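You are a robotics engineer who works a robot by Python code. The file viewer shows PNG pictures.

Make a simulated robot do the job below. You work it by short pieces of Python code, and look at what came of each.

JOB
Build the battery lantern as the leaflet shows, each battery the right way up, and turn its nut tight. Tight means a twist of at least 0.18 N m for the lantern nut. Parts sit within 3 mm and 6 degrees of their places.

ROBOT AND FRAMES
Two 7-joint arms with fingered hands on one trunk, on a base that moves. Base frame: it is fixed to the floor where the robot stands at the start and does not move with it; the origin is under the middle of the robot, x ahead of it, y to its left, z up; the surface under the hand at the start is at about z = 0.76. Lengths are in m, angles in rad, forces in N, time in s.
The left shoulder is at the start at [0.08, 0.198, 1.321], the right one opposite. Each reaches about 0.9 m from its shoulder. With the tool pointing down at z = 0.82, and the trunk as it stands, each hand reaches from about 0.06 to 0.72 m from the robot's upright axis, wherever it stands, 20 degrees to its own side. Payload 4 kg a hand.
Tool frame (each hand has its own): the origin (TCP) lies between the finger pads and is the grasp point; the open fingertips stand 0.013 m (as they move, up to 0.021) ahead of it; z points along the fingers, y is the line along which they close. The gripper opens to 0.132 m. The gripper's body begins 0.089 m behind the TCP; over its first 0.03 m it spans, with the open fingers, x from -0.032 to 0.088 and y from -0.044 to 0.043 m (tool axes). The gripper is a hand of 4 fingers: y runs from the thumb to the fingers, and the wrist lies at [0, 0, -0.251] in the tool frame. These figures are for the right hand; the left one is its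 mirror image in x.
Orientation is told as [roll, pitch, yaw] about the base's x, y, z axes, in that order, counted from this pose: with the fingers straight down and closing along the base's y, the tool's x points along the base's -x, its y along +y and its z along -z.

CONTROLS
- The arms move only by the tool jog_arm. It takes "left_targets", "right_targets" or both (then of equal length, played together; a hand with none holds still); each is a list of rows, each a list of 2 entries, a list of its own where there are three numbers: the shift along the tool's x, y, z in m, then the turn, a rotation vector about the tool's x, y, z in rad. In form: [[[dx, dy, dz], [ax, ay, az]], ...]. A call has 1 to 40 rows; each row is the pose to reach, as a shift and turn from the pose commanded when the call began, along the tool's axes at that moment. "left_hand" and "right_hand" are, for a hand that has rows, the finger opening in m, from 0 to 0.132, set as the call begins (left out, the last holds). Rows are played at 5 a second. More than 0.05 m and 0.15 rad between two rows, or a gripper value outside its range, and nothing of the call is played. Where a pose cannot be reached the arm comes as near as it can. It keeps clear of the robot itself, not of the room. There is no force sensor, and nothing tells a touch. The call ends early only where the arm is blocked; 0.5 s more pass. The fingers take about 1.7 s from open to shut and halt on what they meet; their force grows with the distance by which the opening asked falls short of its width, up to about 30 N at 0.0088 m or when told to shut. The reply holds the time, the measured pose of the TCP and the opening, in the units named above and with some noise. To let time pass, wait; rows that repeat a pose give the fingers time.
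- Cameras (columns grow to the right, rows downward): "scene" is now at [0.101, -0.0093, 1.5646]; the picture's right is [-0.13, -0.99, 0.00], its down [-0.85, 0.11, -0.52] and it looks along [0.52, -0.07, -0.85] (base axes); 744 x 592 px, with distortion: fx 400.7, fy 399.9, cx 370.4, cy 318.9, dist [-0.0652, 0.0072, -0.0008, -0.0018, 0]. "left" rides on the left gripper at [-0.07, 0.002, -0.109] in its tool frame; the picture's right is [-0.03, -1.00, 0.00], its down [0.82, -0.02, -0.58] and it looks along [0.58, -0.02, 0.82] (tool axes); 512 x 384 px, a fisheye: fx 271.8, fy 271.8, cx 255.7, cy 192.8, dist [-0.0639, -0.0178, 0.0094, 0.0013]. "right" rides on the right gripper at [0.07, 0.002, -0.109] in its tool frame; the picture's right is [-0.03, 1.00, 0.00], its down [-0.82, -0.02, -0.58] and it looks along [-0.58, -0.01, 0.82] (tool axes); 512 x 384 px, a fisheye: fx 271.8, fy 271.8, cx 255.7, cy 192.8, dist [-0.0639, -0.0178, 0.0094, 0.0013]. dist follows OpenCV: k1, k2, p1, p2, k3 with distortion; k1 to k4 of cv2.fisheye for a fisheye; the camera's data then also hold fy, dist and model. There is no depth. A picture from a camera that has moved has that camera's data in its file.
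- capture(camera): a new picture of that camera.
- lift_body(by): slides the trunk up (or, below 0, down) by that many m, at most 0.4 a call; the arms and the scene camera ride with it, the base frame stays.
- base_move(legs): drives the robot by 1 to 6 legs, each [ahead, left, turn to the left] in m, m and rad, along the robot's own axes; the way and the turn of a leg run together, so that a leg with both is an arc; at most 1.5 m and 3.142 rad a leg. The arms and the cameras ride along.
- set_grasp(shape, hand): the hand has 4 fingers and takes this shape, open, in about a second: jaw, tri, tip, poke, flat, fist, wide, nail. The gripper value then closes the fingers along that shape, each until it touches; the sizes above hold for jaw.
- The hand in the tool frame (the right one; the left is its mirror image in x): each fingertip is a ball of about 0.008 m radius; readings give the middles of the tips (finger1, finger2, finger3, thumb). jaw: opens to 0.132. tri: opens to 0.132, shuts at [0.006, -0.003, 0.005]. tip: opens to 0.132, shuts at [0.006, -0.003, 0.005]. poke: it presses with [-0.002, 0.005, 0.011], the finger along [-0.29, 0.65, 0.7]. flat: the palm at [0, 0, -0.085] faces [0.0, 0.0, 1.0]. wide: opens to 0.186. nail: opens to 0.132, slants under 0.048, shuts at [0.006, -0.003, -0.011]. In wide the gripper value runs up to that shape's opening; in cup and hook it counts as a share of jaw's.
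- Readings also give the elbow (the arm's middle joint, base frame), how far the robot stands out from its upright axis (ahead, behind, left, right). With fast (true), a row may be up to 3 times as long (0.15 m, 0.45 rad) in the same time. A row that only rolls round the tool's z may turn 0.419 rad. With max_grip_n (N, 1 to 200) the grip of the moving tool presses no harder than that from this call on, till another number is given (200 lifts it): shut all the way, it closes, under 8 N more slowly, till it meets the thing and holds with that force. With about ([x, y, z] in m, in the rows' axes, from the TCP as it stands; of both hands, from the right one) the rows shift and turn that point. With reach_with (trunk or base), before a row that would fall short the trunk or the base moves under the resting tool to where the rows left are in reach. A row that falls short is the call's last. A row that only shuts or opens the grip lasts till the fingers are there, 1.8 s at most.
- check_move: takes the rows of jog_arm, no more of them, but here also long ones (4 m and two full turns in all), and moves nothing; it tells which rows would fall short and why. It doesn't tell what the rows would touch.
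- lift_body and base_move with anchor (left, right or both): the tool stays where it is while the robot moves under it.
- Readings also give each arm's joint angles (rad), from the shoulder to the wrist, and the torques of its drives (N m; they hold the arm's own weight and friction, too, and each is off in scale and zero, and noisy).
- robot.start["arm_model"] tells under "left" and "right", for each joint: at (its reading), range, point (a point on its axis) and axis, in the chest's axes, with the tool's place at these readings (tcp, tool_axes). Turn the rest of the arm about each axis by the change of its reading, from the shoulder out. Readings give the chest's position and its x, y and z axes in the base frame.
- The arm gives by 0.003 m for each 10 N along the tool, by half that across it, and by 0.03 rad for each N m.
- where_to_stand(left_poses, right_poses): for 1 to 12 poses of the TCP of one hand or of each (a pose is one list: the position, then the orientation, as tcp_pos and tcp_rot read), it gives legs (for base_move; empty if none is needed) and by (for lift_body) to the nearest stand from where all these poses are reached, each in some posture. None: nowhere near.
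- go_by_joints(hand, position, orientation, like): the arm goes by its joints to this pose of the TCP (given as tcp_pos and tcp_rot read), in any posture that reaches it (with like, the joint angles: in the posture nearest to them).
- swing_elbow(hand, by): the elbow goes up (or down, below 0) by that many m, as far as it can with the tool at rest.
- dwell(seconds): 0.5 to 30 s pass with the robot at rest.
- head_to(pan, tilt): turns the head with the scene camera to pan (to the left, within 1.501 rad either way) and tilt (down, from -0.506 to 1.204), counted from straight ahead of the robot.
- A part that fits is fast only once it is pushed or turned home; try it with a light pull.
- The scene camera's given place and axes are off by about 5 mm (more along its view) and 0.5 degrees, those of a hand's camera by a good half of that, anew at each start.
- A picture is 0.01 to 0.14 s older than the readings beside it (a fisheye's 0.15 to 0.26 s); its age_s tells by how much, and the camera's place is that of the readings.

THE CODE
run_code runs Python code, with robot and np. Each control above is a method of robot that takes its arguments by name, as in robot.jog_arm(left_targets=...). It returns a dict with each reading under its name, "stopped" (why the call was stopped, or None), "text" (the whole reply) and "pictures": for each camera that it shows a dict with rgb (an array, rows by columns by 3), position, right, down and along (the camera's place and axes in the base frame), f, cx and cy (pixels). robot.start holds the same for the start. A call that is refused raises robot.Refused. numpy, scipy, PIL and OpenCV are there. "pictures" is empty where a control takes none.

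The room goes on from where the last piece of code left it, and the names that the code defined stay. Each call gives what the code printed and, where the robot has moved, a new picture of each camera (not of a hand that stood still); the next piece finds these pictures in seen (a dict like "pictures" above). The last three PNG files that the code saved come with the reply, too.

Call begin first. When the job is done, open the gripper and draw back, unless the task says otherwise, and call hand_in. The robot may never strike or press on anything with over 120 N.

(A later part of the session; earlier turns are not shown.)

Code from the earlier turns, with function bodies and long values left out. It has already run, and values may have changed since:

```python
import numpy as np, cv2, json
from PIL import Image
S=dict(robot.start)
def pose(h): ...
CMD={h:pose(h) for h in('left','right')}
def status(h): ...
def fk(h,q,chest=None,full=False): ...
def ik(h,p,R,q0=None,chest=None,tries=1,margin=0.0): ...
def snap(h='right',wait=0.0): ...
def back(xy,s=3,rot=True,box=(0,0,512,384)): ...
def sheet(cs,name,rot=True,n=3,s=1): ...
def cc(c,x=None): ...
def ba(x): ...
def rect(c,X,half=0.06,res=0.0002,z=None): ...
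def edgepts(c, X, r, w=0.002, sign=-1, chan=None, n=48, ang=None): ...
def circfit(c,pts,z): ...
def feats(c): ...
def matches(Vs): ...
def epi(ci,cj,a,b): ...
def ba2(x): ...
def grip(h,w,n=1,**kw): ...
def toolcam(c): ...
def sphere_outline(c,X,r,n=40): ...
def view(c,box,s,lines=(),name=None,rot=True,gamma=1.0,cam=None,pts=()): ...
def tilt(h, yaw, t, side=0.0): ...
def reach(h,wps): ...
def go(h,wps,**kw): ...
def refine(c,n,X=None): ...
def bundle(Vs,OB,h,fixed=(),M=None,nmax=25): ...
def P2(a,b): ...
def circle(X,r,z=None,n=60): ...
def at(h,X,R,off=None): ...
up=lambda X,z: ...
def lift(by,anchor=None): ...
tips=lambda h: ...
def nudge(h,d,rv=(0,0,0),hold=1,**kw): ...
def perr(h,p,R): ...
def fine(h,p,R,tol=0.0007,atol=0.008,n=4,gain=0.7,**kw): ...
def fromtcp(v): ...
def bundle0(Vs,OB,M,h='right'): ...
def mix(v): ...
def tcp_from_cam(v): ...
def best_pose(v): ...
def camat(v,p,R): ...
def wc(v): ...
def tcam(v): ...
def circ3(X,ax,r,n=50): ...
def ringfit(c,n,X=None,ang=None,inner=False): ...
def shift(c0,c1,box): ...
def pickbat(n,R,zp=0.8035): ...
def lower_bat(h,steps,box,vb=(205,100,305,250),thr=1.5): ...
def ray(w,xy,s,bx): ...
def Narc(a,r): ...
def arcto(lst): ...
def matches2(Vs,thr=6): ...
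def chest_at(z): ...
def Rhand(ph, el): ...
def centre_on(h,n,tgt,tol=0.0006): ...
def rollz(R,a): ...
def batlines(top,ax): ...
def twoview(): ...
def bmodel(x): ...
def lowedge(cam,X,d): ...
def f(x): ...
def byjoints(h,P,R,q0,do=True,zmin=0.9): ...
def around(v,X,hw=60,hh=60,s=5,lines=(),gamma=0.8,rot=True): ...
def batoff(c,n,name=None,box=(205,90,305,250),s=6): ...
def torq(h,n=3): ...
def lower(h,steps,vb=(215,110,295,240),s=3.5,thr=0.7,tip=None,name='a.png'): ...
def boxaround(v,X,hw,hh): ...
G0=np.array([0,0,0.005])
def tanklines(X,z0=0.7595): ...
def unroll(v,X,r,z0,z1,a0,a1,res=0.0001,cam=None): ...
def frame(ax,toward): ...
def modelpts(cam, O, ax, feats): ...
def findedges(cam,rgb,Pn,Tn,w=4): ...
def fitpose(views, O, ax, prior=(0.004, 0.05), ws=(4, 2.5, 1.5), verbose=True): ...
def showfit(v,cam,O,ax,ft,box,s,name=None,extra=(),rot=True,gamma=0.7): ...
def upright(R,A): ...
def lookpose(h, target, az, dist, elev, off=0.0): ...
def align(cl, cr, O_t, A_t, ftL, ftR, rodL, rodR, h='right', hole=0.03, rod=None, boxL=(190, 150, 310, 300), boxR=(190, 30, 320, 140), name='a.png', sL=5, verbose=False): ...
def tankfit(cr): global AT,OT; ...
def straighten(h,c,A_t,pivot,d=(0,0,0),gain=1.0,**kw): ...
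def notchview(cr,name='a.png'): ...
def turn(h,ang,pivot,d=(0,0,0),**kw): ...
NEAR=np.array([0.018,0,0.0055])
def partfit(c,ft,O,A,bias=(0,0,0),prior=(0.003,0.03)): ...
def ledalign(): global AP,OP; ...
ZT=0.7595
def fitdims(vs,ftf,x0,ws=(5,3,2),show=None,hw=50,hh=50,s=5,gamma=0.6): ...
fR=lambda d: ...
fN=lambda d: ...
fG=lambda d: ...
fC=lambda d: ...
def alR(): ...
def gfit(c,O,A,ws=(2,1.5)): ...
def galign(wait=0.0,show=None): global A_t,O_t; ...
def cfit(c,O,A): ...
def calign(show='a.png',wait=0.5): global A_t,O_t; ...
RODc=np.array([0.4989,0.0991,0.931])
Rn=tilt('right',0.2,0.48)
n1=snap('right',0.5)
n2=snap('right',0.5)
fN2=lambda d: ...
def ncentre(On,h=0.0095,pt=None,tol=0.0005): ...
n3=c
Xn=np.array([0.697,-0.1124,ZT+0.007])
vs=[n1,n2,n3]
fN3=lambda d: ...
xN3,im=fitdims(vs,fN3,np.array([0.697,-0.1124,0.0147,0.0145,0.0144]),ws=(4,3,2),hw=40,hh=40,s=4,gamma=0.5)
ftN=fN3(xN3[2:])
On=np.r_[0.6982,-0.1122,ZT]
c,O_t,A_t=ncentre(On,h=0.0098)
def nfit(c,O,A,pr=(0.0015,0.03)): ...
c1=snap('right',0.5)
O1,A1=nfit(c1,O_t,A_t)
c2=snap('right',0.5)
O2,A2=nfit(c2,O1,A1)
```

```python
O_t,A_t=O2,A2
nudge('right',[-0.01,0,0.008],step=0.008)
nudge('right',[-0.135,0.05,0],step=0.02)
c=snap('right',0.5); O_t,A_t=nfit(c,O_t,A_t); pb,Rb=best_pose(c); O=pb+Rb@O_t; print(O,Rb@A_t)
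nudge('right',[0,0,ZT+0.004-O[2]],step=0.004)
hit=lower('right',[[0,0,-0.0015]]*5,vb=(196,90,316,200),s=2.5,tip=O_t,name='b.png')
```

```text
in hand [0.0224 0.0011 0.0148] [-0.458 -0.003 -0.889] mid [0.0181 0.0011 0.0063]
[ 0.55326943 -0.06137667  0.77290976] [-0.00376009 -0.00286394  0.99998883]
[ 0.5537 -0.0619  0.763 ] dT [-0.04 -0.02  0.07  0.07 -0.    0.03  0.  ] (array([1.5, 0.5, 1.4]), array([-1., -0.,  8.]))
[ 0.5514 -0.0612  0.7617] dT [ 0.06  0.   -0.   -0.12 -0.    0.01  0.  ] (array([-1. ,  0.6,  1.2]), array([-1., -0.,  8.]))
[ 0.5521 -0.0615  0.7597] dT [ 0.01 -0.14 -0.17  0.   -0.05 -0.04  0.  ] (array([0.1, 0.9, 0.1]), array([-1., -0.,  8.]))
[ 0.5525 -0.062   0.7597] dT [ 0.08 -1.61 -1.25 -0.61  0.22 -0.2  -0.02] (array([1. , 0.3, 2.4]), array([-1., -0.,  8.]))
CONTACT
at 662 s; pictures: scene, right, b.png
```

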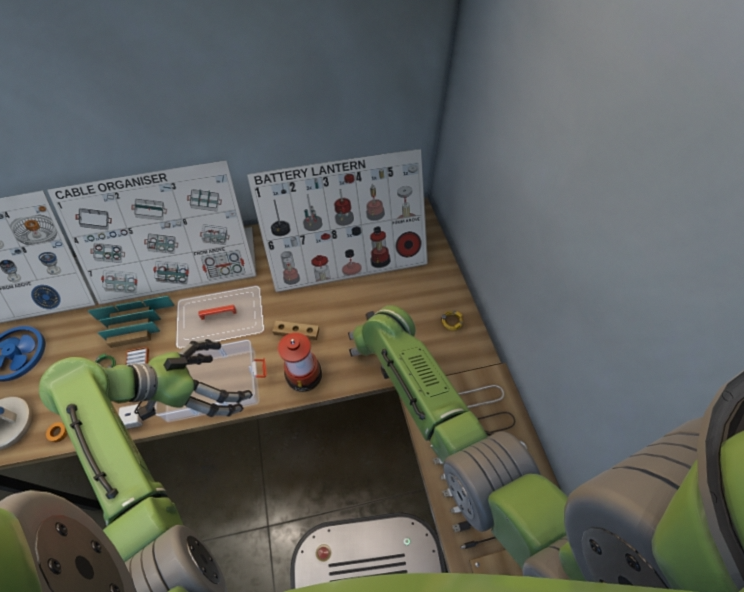

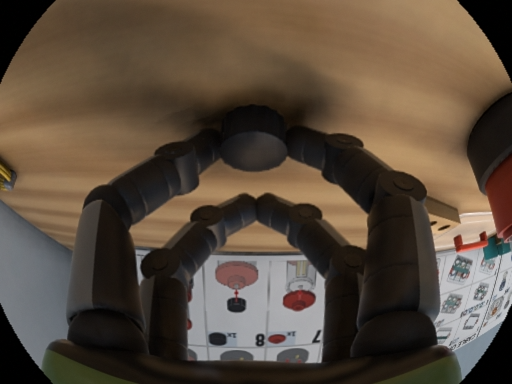

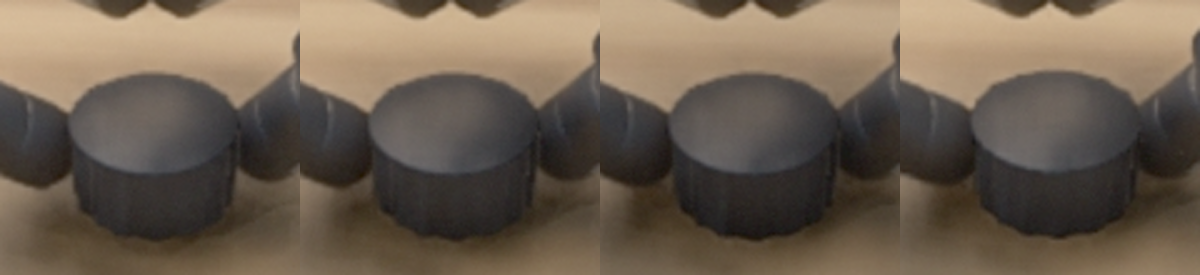

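```python
nudge('right',[0,0,0.001],step=0.003)
grip('right',0.045,3)
nudge('right',[0,0,0.03],step=0.012)
On=np.array([0.5523,-0.0617,ZT]); Rv=tilt('right',0.52,0)
go('right',[at('right',On+[0,0,0.04],Rv,G0)],quiet=True,hand=0.034)
c=snap('right',0.5); On,_=fitpose([(wc(c),c['rgb'],ftN)],On,[0,0,1.],prior=((0.002,0.002,0.0003),0.002),ws=(3,2,1.5)); print(On); On[2]=ZT
go('right',[at('right',On+[0,0,0.011],Rv,G0)],step=0.008,quiet=True,hold=1)
c,O_t,A_t=ncentre(On,h=0.0097,pt=G0,tol=0.0006)
print(O_t,A_t)
grip('right',0.0,3,max_grip_n=9)
c1=snap('right',0.5); O1,A1=nfit(c1,O_t,A_t); print(S['right_width'],S['right_fingertips'])
Image.fromarray(np.hstack([showfit(v,tcam(v),o,a,ftN,(196,120,316,240),6,gamma=0.5) for v,o,a in ((c,O_t,A_t),(c1,O1,A1))])).save('a.png')
```

```text
grip right 0.045 -> 0.0471 [[0.0182, 0.0332, 0.0052], [-0.0183, 0.0301, 0.0054], [-0.0185, -0.0304, 0.0046], [0.018, -0.0311, 0.005]] None
res [(0, 20, 0.15), (1, 21, -0.21), (2, 25, -0.13), (3, 19, 0.12)] mad 0.2
[ 0.55319865 -0.06249892  0.7593521 ]
[ 0.5524 -0.0629  0.76  ] [-0.0021 -0.0008 -0.0019] [ 0.5545 -0.0621  0.7715]
[ 0.5523 -0.0627  0.7599] [-0.001  -0.0006 -0.0006] [ 0.5533 -0.0622  0.7702]
[ 0.5517 -0.0627  0.7602] [ 0.0004 -0.0002 -0.0002] [ 0.5513 -0.0626  0.77  ]
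[-0.00025287 -0.00039654  0.01485058] [-0.00496692  0.00540551 -0.99997305]
grip right 0.0 -> 0.0136 [[0.0176, 0.0145, 0.0046], [-0.018, 0.0144, 0.0056], [-0.0182, -0.0153, 0.0055], [0.0183, -0.0128, 0.0051]] None
in hand [-0.0017 -0.0003  0.0147] [ 0.004  0.007 -1.   ] mid [-0.0016 -0.0002  0.0052]
0.0007 [[0.0186, 0.0099, 0.0062], [-0.018, 0.0128, 0.0059], [-0.0172, -0.0121, 0.005], [0.0175, -0.0066, 0.0067]]
at 674 s; pictures: scene, right, a.png
```

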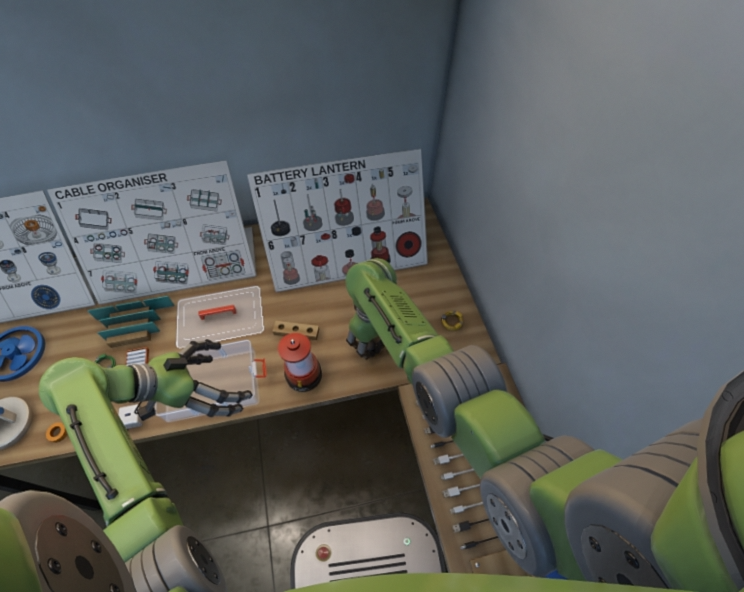

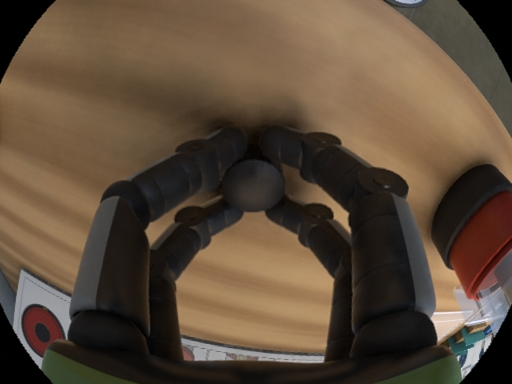

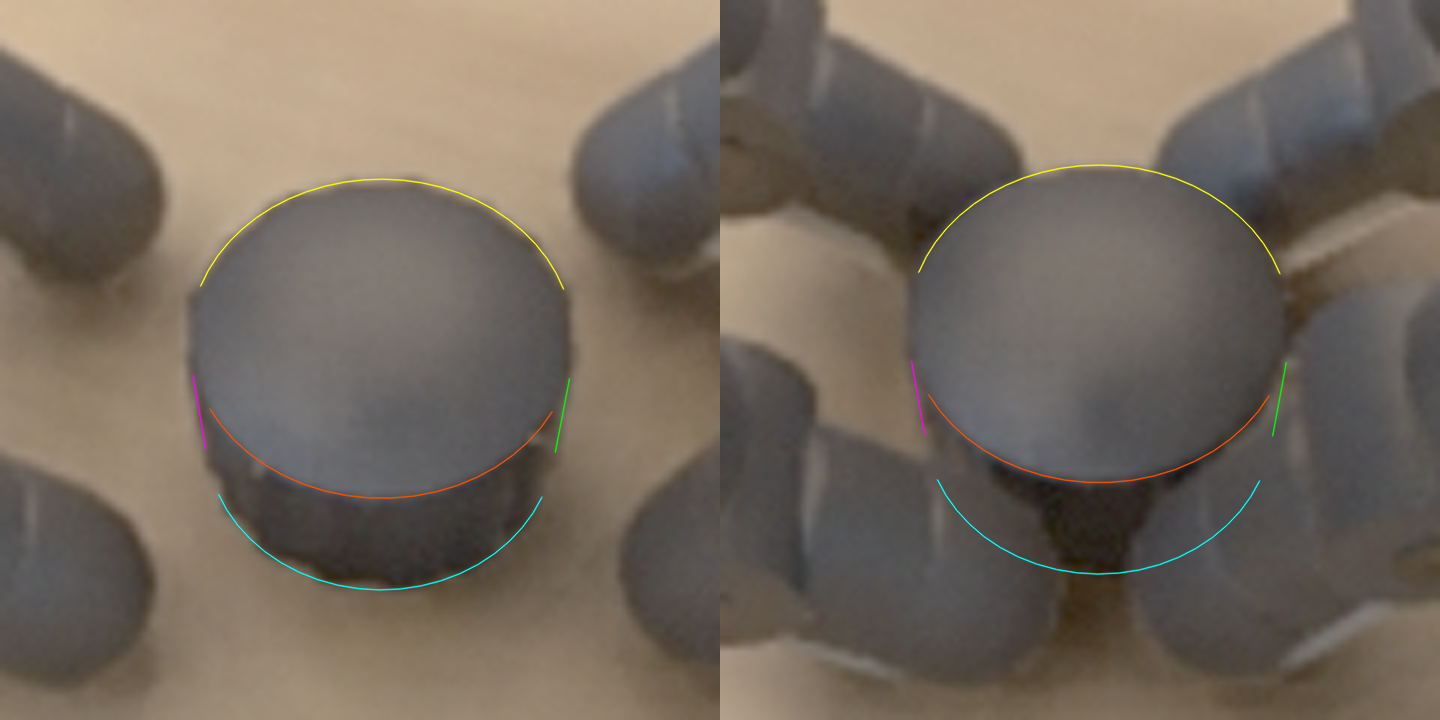

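```python
ftNt=[('c',0.0145,0.0154,-180,174)]
def nfit2(c,O,A):
    O_,A_=fitpose([(tcam(c),c['rgb'],ftNt)],O,A,prior=((0.002,0.002,0.0005),0.003),ws=(2.5,1.5),verbose=False); print('in hand',O_.round(4),A_.round(3),S['right_fingertips']); return O_,A_
nudge('right',[0,0,0.005],step=0.003)
c2=snap('right',0.5); O2,A2=nfit2(c2,O1,A1)
c3=snap('right',3.0); O3,A3=nfit2(c3,O2,A2)
cl=snap('left')
Image.fromarray(np.hstack([showfit(v,tcam(v),o,a,ftNt,(196,120,316,240),5,gamma=0.45) for v,o,a in ((c2,O2,A2),(c3,O3,A3))])).save('a.png')
```

```text
in hand [-0.0003 -0.0004  0.0122] [ 0.006  0.006 -1.   ] [[0.0175, 0.0059, 0.0037], [-0.0181, 0.0069, 0.003], [-0.018, -0.0068, 0.0033], [0.0185, -0.0059, 0.0041]]
in hand [-0.0001 -0.0002  0.0126] [ 0.005  0.006 -1.   ] [[0.0178, 0.0069, 0.0045], [-0.0183, 0.0056, 0.0037], [-0.0175, -0.0067, 0.0038], [0.0186, -0.0047, 0.0055]]
at 679 s; pictures: scene, right, a.png
```

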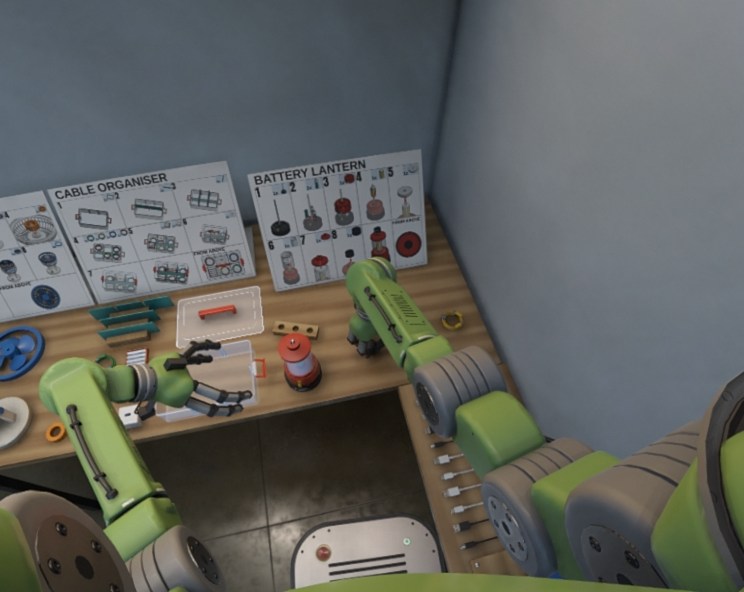

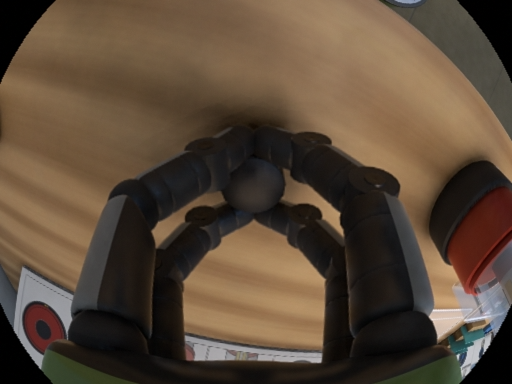

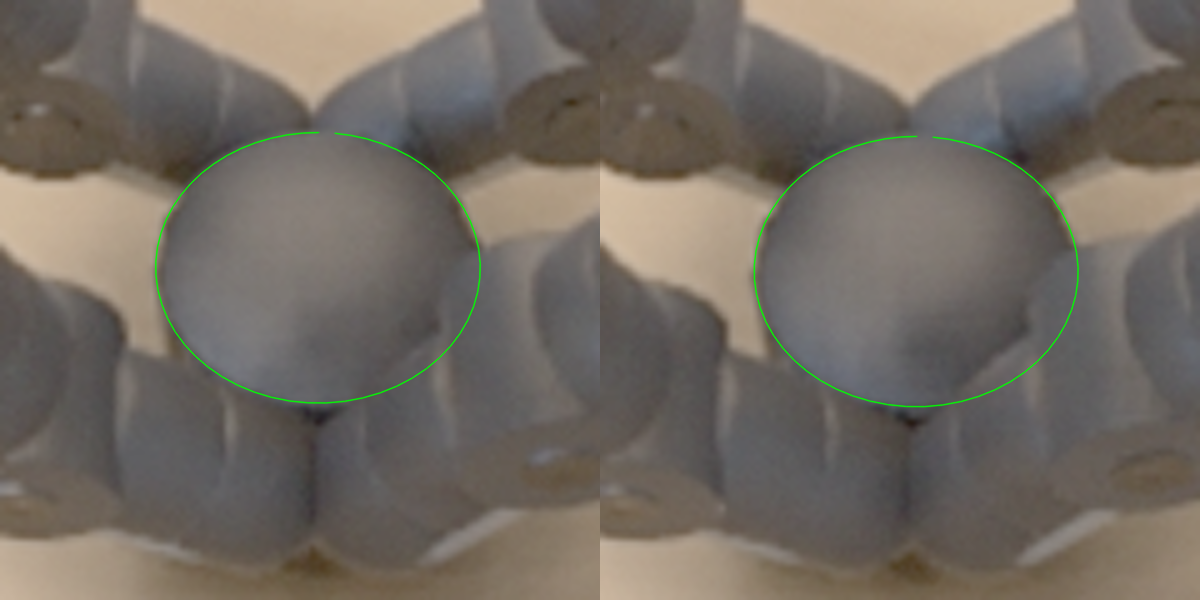

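```python
O_t,A_t=O3,np.array([0,0,-1.])
nudge('right',[0,0,0.03],step=0.01)
c=snap('right',0.5); O_t,_=nfit2(c,O_t,A_t)
p,R=CMD['right']
go('right',[(np.r_[p[:2],0.965],Rv),at('right',RODc+[0,0,0.022],Rv,O_t)],step=0.025)
fine('right',*at('right',RODc+[0,0,0.008],Rv,O_t),step=0.008,n=2)
cr=snap('right',0.5); cl=snap('left'); O_t,_=nfit2(cr,O_t,A_t)
pb,Rb=best_pose(cr); O=pb+Rb@O_t; A=Rb@A_t; print(O,A)
ftNL=[('c',0.0146,0,-40,40),('c',0.0146,0.0154,-40,40)]
Image.fromarray(np.hstack([showfit(cl,wc(cl),O,A,ftNL,(200,170,290,260),9,extra=[np.array([RODc,RODc-[0,0,0.01]]),np.array([O,O+A*0.02])],gamma=0.55),showfit(cr,wc(cr),O,A,ftNt,(176,50,336,230),4.5,extra=[np.array([RODc,RODc-[0,0,0.1]])])])).save('a.png')
```

```text
in hand [ 0.0001 -0.0002  0.0124] [ 0.001  0.    -1.   ] [[0.0178, 0.0069, 0.0045], [-0.0183, 0.0056, 0.0037], [-0.0175, -0.0067, 0.0038], [0.0186, -0.0047, 0.0055]]
right pos [0.4983 0.099  0.9657] rot [ 0.003 -0.001  0.522] w 0.0002 q [-0.614, 0.192, 1.23, 0.265, 0.705, -2.075, -0.775] t 684.2
   err mm [-0.6 -0.3  0.3] ang 0.004
right fine err [-0.2 -0.6  0.1] [3. 1. 2.] q [-0.614, 0.188, 1.196, 0.278, 0.682, -2.035, -0.798] n 1
in hand [ 0.0001 -0.0004  0.0124] [ 0.     0.001 -1.   ] [[0.0184, 0.0057, 0.0056], [-0.0178, 0.0054, 0.0028], [-0.0181, -0.0063, 0.0034], [0.0186, -0.0047, 0.0055]]
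[0.49941331 0.09791017 0.93938196] [-0.00111768 -0.00222723  0.9999969 ]
at 687 s; pictures: scene, right, a.png
```

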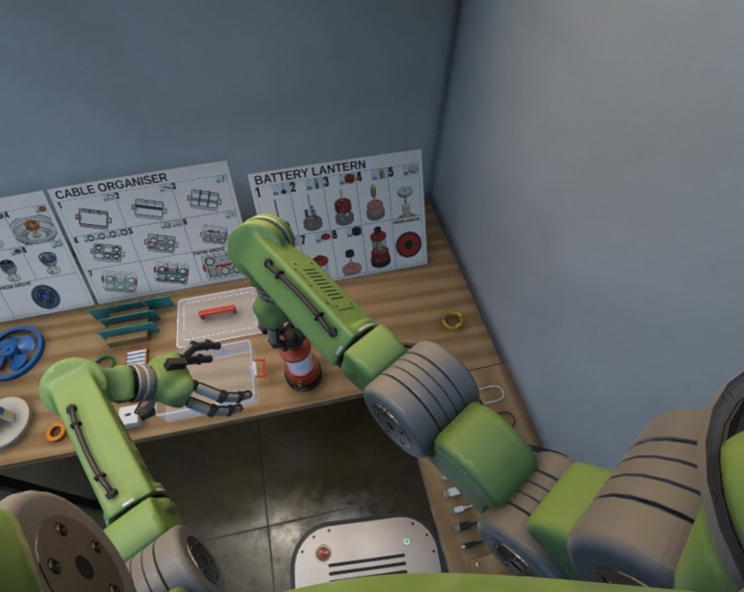

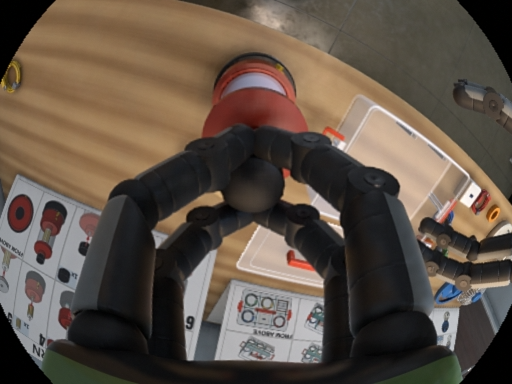

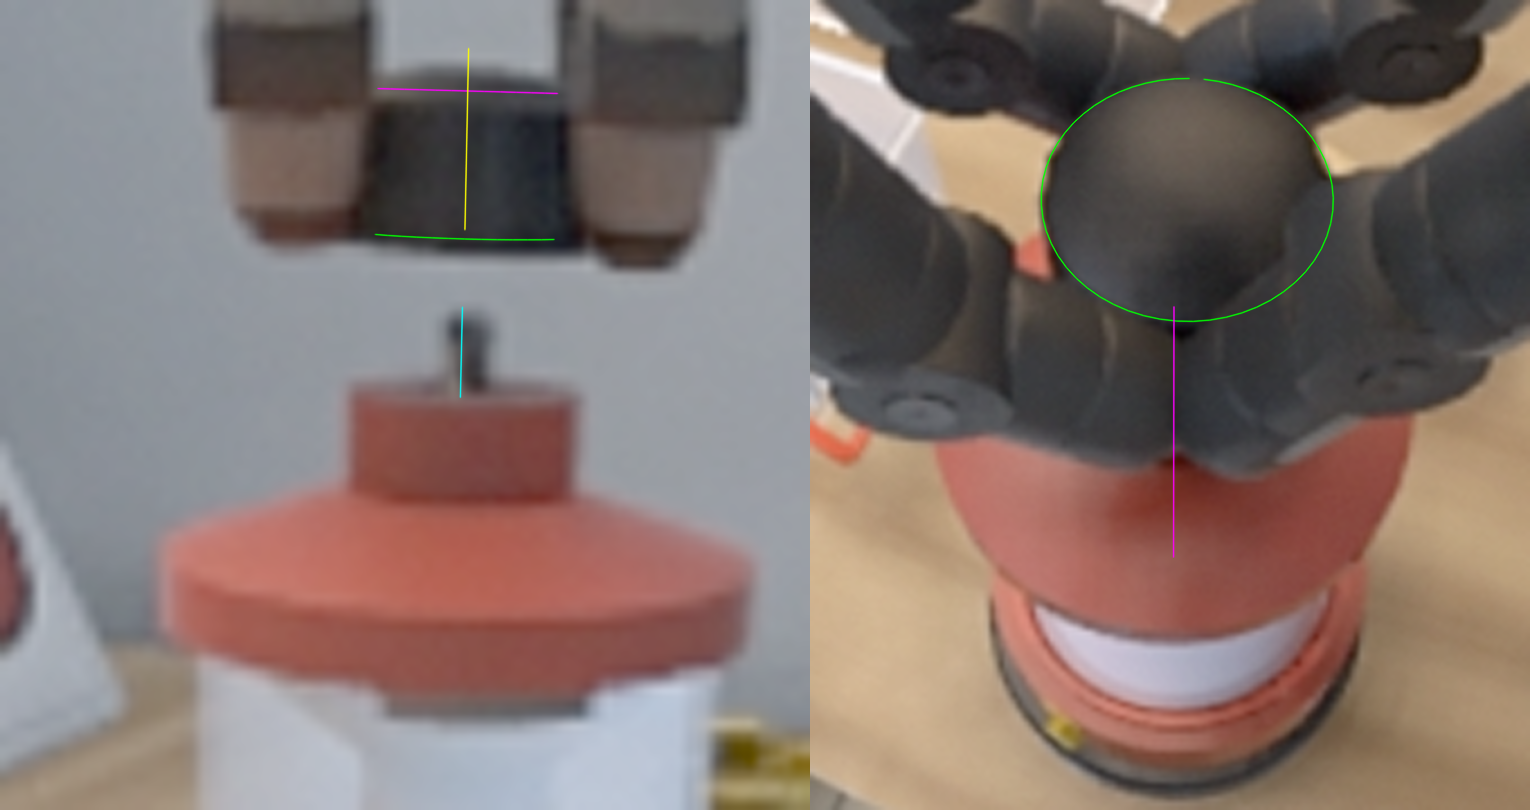

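```python
ftCr=[('c',0.0327,0.0076,-78,78)]
def nalign(wait=0.5,show='a.png'):
    global O_t
    cr=snap('right',wait); cl=snap('left')
    O_t,_=fitpose([(tcam(cr),cr['rgb'],ftNt)],O_t,A_t,prior=((0.002,0.002,0.0002),0.002),ws=(2.5,1.5),verbose=False)
    pb,Rb=best_pose(cr); O=pb+Rb@O_t; A=Rb@A_t
    cam=wc(cr); a,b,_=frame([0,0,1.],cam['position']-RODc)
    Ot,At=fitpose([(cam,cr['rgb'],ftCr)],np.r_[RODc[:2],0.8965],[0,0,1],prior=(0.002,0.002),ws=(3,2),verbose=False)
    eR=(Ot-O)@b; camL=wc(cl); aL,bL,_=frame([0,0,1.],camL['position']-RODc)
    fr=[('s',0.003,-0.008,-0.002)]
    Or,Ar=fitpose([(camL,cl['rgb'],fr)],RODc,[0,0,1],prior=(0.002,0.002),ws=(3,2),verbose=False)
    fd=[('s',0.0129,-0.018,-0.011)]
    Ob,_=fitpose([(camL,cl['rgb'],fd)],RODc,[0,0,1],prior=(0.002,0.002),ws=(3,2),verbose=False)
    print('right e',round(eR*1e3,2),'b',b.round(2),'| left rod-nut(pred)',round((Or-O)@bL*1e3,2),'boss-nut',round((Ob-O)@bL*1e3,2),'bL',bL.round(2),'O',O.round(4),O_t.round(4))
    Pr=modelpts(camL,Or,Ar,fr)[0]; Pc=modelpts(cam,Ot,At,ftCr)[0]
    Image.fromarray(np.hstack([showfit(cl,camL,O,A,ftNL,(215,195,275,255),13,extra=[Pr[:10],Pr[10:],np.array([O-A*0.02,O+A*0.02])],gamma=0.55),showfit(cr,cam,O,A,ftNt,(186,70,326,226),5,extra=[Pc,np.array([O-A*0.04,O+A*0.0154])])])).save(show)
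    return eR,b,(Or-O)@bL,bL,O
eR,b,eL,bL,O=nalign(0)
d=np.linalg.solve(np.array([b[:2],bL[:2]]),[eR*0.8,0.0004*np.sign(bL@[-0.86,-0.5,0])]); print(d)
nudge('right',[d[0],d[1],-0.003],step=0.003)
eR,b,eL,bL,O=nalign()
```

```text
right e -1.63 b [ 0.47 -0.88  0.  ] | left rod-nut(pred) 0.71 boss-nut 0.26 bL [-0.89 -0.46  0.  ] O [0.4994 0.0978 0.9395] [ 0.0002 -0.0004  0.0124]
[-0.00095171  0.0009659 ]
right e 0.04 b [ 0.45 -0.89  0.  ] | left rod-nut(pred) 0.22 boss-nut 0.1 bL [-0.89 -0.46  0.  ] O [0.4983 0.0992 0.9359] [ 0.0002 -0.0004  0.0123]
at 688 s; pictures: scene, a.png
```

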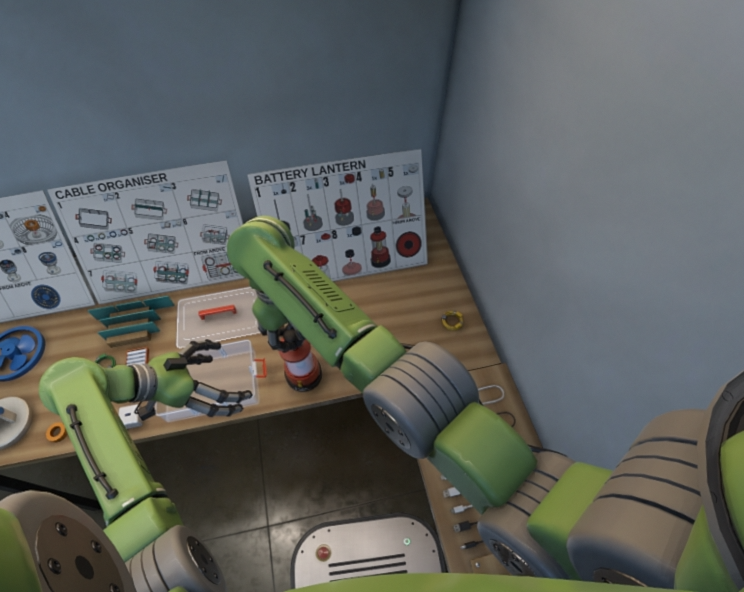

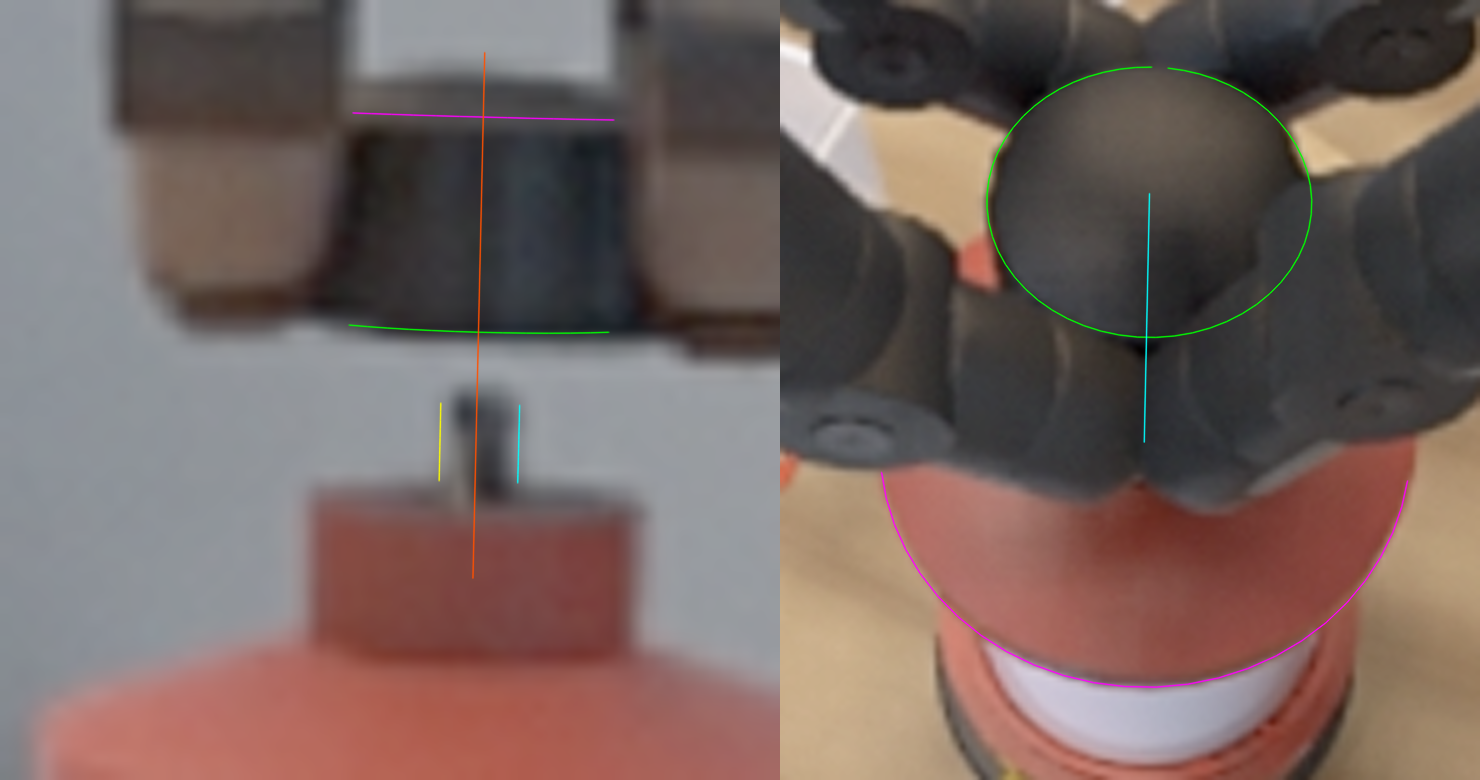

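```python
nudge('right',[0.0002,-0.0004,-0.002],step=0.003)
T0=torq('right',3); print('T0',T0.round(3))
ims=[]
for i in range(10):
    nudge('right',[0,0,-0.001],step=0.003); T=torq('right',1); cr=snap('right'); cl=snap('left'); pb,Rb=best_pose(cr)
    print((pb+Rb@O_t).round(4),'cmd z',(CMD['right'][0][2]-O_t[2]).round(4),'dT',(T-T0).round(2))
    ims.append(view(cl,(215,190,275,255),5,gamma=0.55))
    if (T-T0)[1:4].sum()<-1.6: print('CONTACT'); break
Image.fromarray(np.hstack(ims[-5:])).save('b.png')
```

```text
T0 [ 0.35  15.723 10.78   4.493  0.037 -0.15   0.027]
[0.4978 0.0994 0.9327] cmd z 0.9331 dT [-0.08  0.15 -0.14 -0.12 -0.01 -0.03  0.  ]
[0.4978 0.0994 0.9327] cmd z 0.9321 dT [-0.19  0.01 -0.05  0.08 -0.04 -0.02 -0.01]
[0.499  0.099  0.9312] cmd z 0.9311 dT [ 0.05  0.12 -0.11  0.08  0.03 -0.04 -0.01]
[0.497  0.0991 0.931 ] cmd z 0.9301 dT [-0.12  0.07 -0.08  0.14  0.    0.01 -0.01]
[0.4986 0.0993 0.9279] cmd z 0.9291 dT [-0.43  0.08 -0.02  0.09  0.19  0.09  0.  ]
[0.4985 0.0989 0.9271] cmd z 0.9281 dT [-0.4   0.17 -0.    0.03  0.19  0.09  0.  ]
[0.4985 0.099  0.9274] cmd z 0.9271 dT [-0.4   0.12 -0.22  0.11  0.21  0.14  0.01]
[0.4986 0.099  0.9272] cmd z 0.9261 dT [-0.58 -1.3  -0.62 -0.38  0.32  0.12  0.02]
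CONTACT
at 698 s; pictures: scene, right, b.png
```

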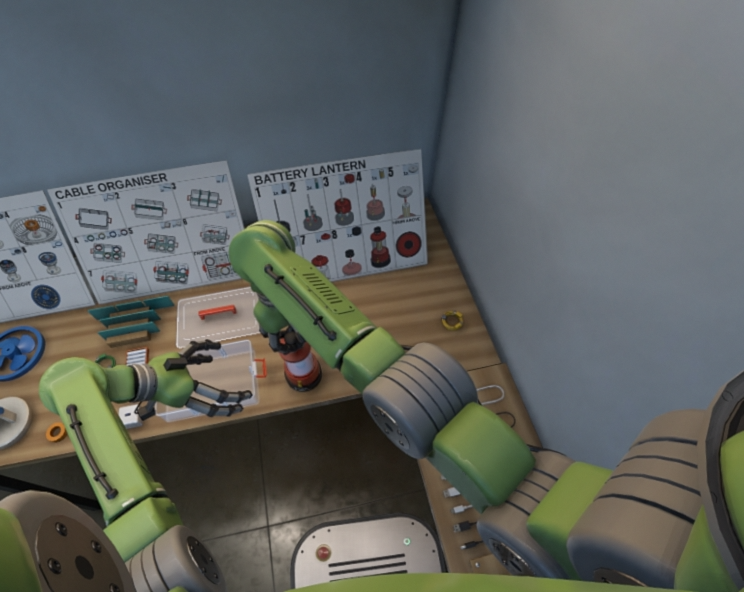

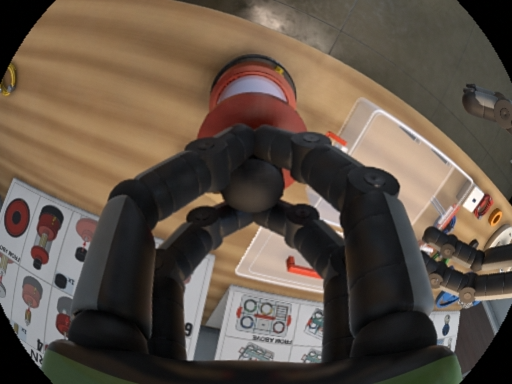

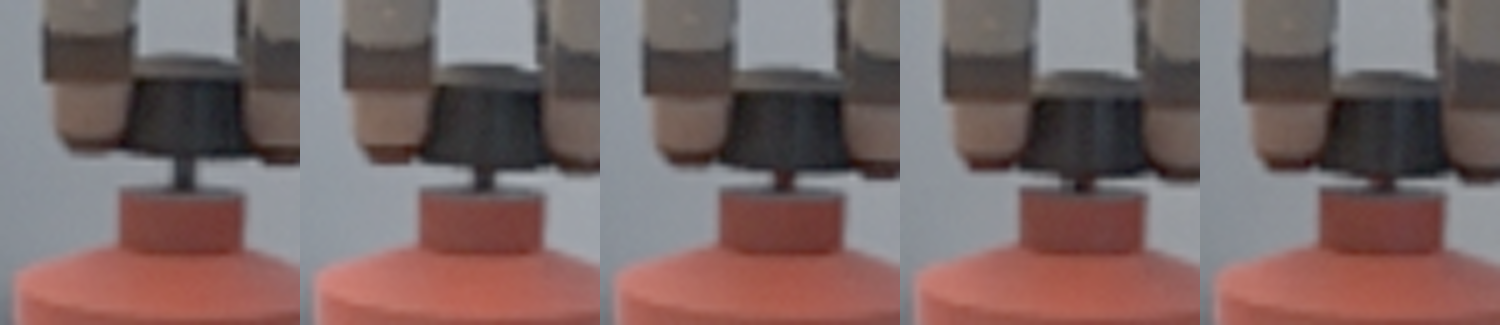

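```python
nudge('right',[0.0003,-0.0006,0],step=0.003)
def scr(ang,dz,n,tlim=0.08,ims=None,piv=np.array([0.0001,-0.0003,0.0])):
    ims=[] if ims is None else ims
    for i in range(n):
        turn('right',ang,piv,d=(0,0,dz)); T=torq('right',1); cl=snap('left'); p,R=pose('right')
        print('q7',S['right_joint angles'][6],'p',(p+R@O_t).round(4),'cmd z',(CMD['right'][0][2]-O_t[2]).round(4),'dT',(T-T0).round(2),perr('right',*CMD['right'])[1])
        ims.append(view(cl,(195,75,295,255),3,gamma=0.6))
        if abs(T-T0)[6]>tlim: print('TORQUE'); break
    Image.fromarray(np.hstack(ims[-6:])).save('b.png'); return ims
ims=scr(-0.5,-0.0001,6)
```

```text
q7 -0.333 p [0.499  0.0986 0.9273] cmd z 0.926 dT [-0.13 -2.29 -1.49 -0.62  0.05 -0.16  0.02] [ 2. -1. -3.]
q7 0.14 p [0.4992 0.0985 0.9271] cmd z 0.9259 dT [-0.34 -1.64 -1.33 -0.6   0.23 -0.04  0.02] [ 5.  3. -1.]
q7 0.62 p [0.4994 0.0987 0.9265] cmd z 0.9258 dT [-0.46 -1.55 -1.4  -0.68  0.35  0.    0.02] [ 6. -3. -2.]
q7 1.115 p [0.4993 0.0986 0.9264] cmd z 0.9257 dT [-0.6  -1.34 -1.37 -0.68  0.19  0.09  0.02] [ 4.  0. -1.]
q7 1.614 p [0.4993 0.0986 0.9263] cmd z 0.9256 dT [-0.26 -1.42 -1.39 -0.52  0.22  0.08  0.03] [ 2. -1.  1.]
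q7 2.11 p [0.4978 0.0986 0.9266] cmd z 0.9255 dT [-0.4  -0.97 -1.06 -0.38  0.2   0.13 -0.01] [ 5. -1.  5.]
at 710 s; pictures: scene, right, b.png
```

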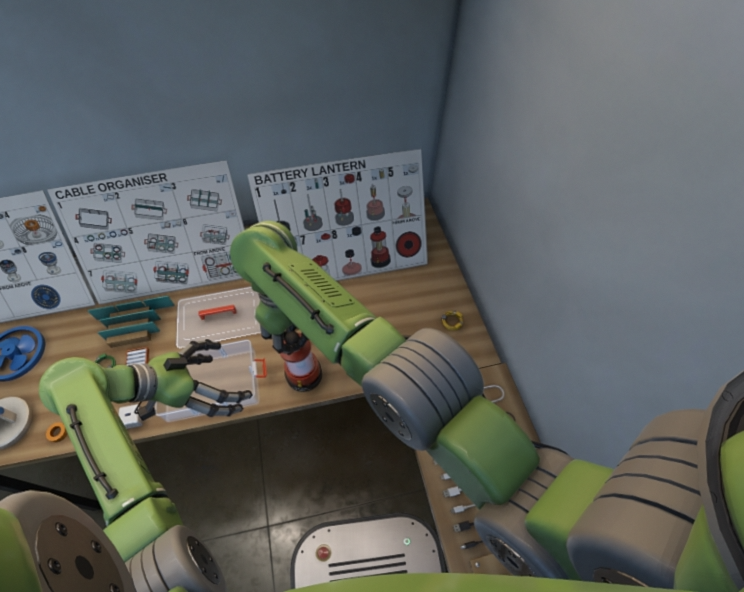

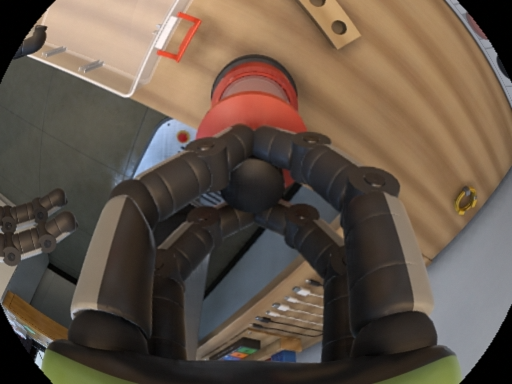

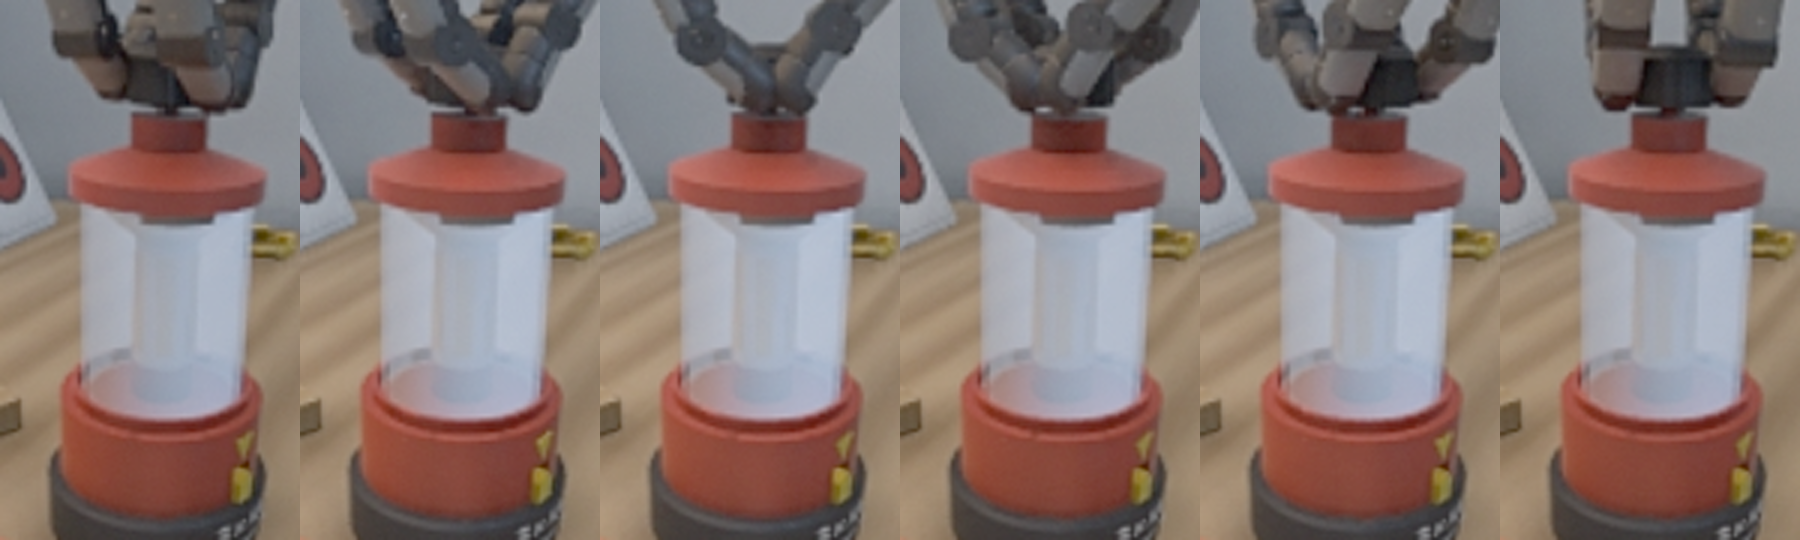

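```python
ims=scr(-0.32,-0.0001,2)
nudge('right',[0,0,0.0008],step=0.003)
grip('right',0.036,4)
turn('right',0.64,np.zeros(3)); 
cl=snap('left',0.5); cr=snap('right'); status('right')
ftNL2=[('s',0.0146,0.002,0.013),('c',0.0146,0,-50,50)]
Image.fromarray(np.hstack([view(cl,(215,190,275,255),12,[circle(np.r_[RODc[:2],z],0.0146) for z in (0.922,0.927)],cam=wc(cl),gamma=0.55),view(cr,(196,120,316,250),6,gamma=0.55)])).save('a.png')
```

```text
q7 2.431 p [0.4977 0.0986 0.9265] cmd z 0.9254 dT [-0.16 -1.12 -1.01 -0.42  0.23  0.13  0.01] [-0. -2.  4.]
q7 2.745 p [0.4977 0.0988 0.9265] cmd z 0.9253 dT [-0.32 -1.19 -1.09 -0.42  0.22  0.13  0.01] [ 5. -8.  8.]
grip right 0.036 -> 0.0354 [[0.0177, 0.027, 0.0041], [-0.0189, 0.0266, 0.0052], [-0.0175, -0.0251, 0.0053], [0.0185, -0.0265, 0.0061]] None
right pos [0.4976 0.0982 0.9388] rot [-1.000e-03 -1.000e-03 -2.477e+00] w 0.0354 q [-0.614, 0.202, 1.262, 0.106, 0.616, -1.909, 2.135] t 717.7
at 718 s; pictures: scene, right, b.png, a.png
```

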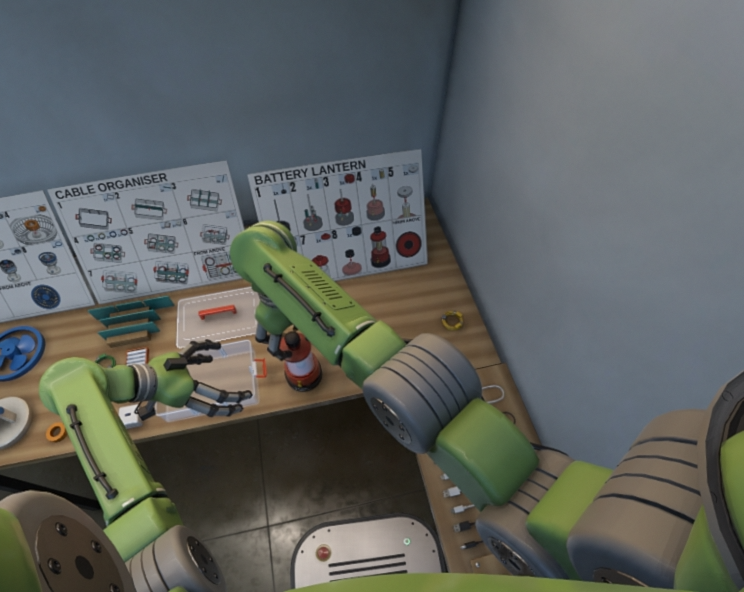

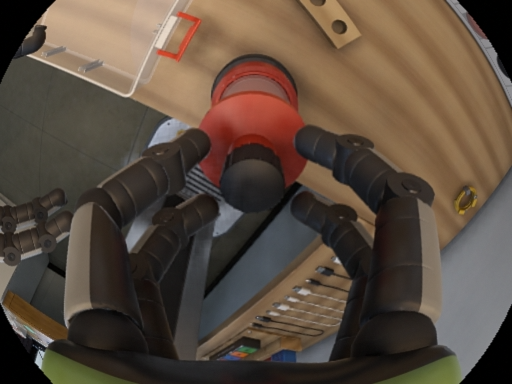

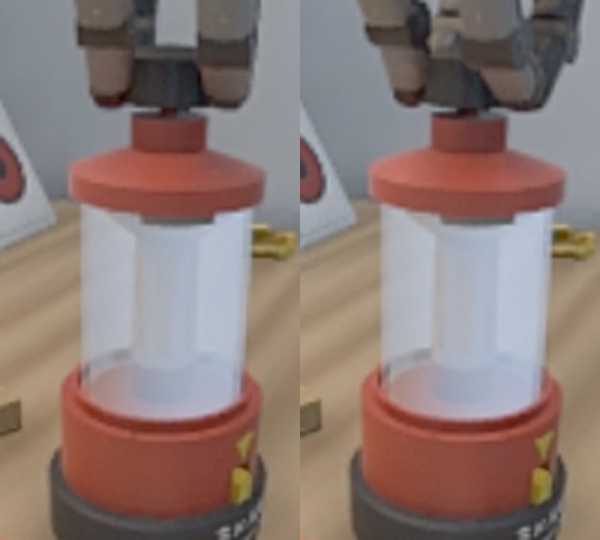

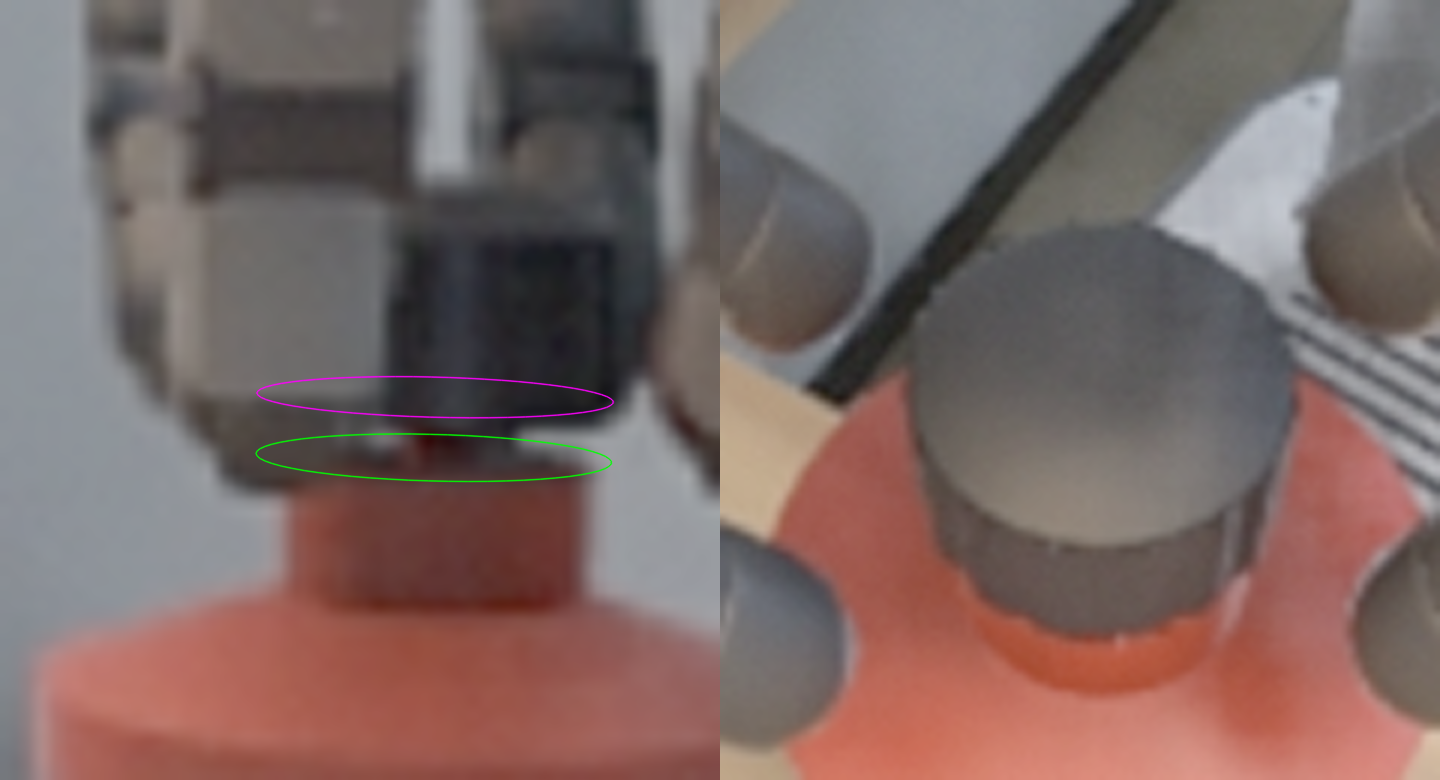

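```python
print(S['chest position'],S['trunk travel left (down, up)'],S['right_elbow'] if 'right_elbow' in S else [k for k in S])
nudge('right',[0,0,0.0005],step=0.003)
for k in range(2): turn('right',2.45,np.zeros(3),astep=0.14)
status('right'); print(S['chest position'])
cr=snap('right',0.5); cl=snap('left')
pb,Rb=best_pose(cr)
On,An=fitpose([(wc(cr),cr['rgb'],ftN),(wc(cl),cl['rgb'],[('c',0.0146,0,-40,40)])],np.r_[RODc[:2],0.9255],[0,0,1],prior=(0.002,0.005),ws=(3,2,1.5)); print(On,An,Rb.T@(On-pb))
Image.fromarray(np.hstack([showfit(cl,wc(cl),On,An,ftNL2,(215,190,275,255),12,gamma=0.55),showfit(cr,wc(cr),On,An,ftN,(196,120,316,250),6,gamma=0.55)])).save('a.png')
```

```text
[0.0024, 0.0018, 1.3732] [-0.782, 0.058] [0.2453, -0.0782, 1.2241]
right pos [0.4979 0.099  0.9379] rot [-0.005 -0.004  2.424] w 0.0354 q [-0.614, 0.25, 0.791, 0.763, 0.819, -2.258, -2.564] t 729.2
[0.0025, 0.0018, 1.3732]
res [(0, 20, -0.08), (1, 21, -0.09), (2, 25, -0.18), (3, 18, -0.03)] mad 0.24
res [(0, 13, -0.2)] mad 0.21
[0.497846   0.09851639 0.92559774] [-1.92274385e-05 -9.78685164e-04  9.99999521e-01] [-0.00055074 -0.00026639  0.01255468]
at 730 s; pictures: scene, right, a.png
```

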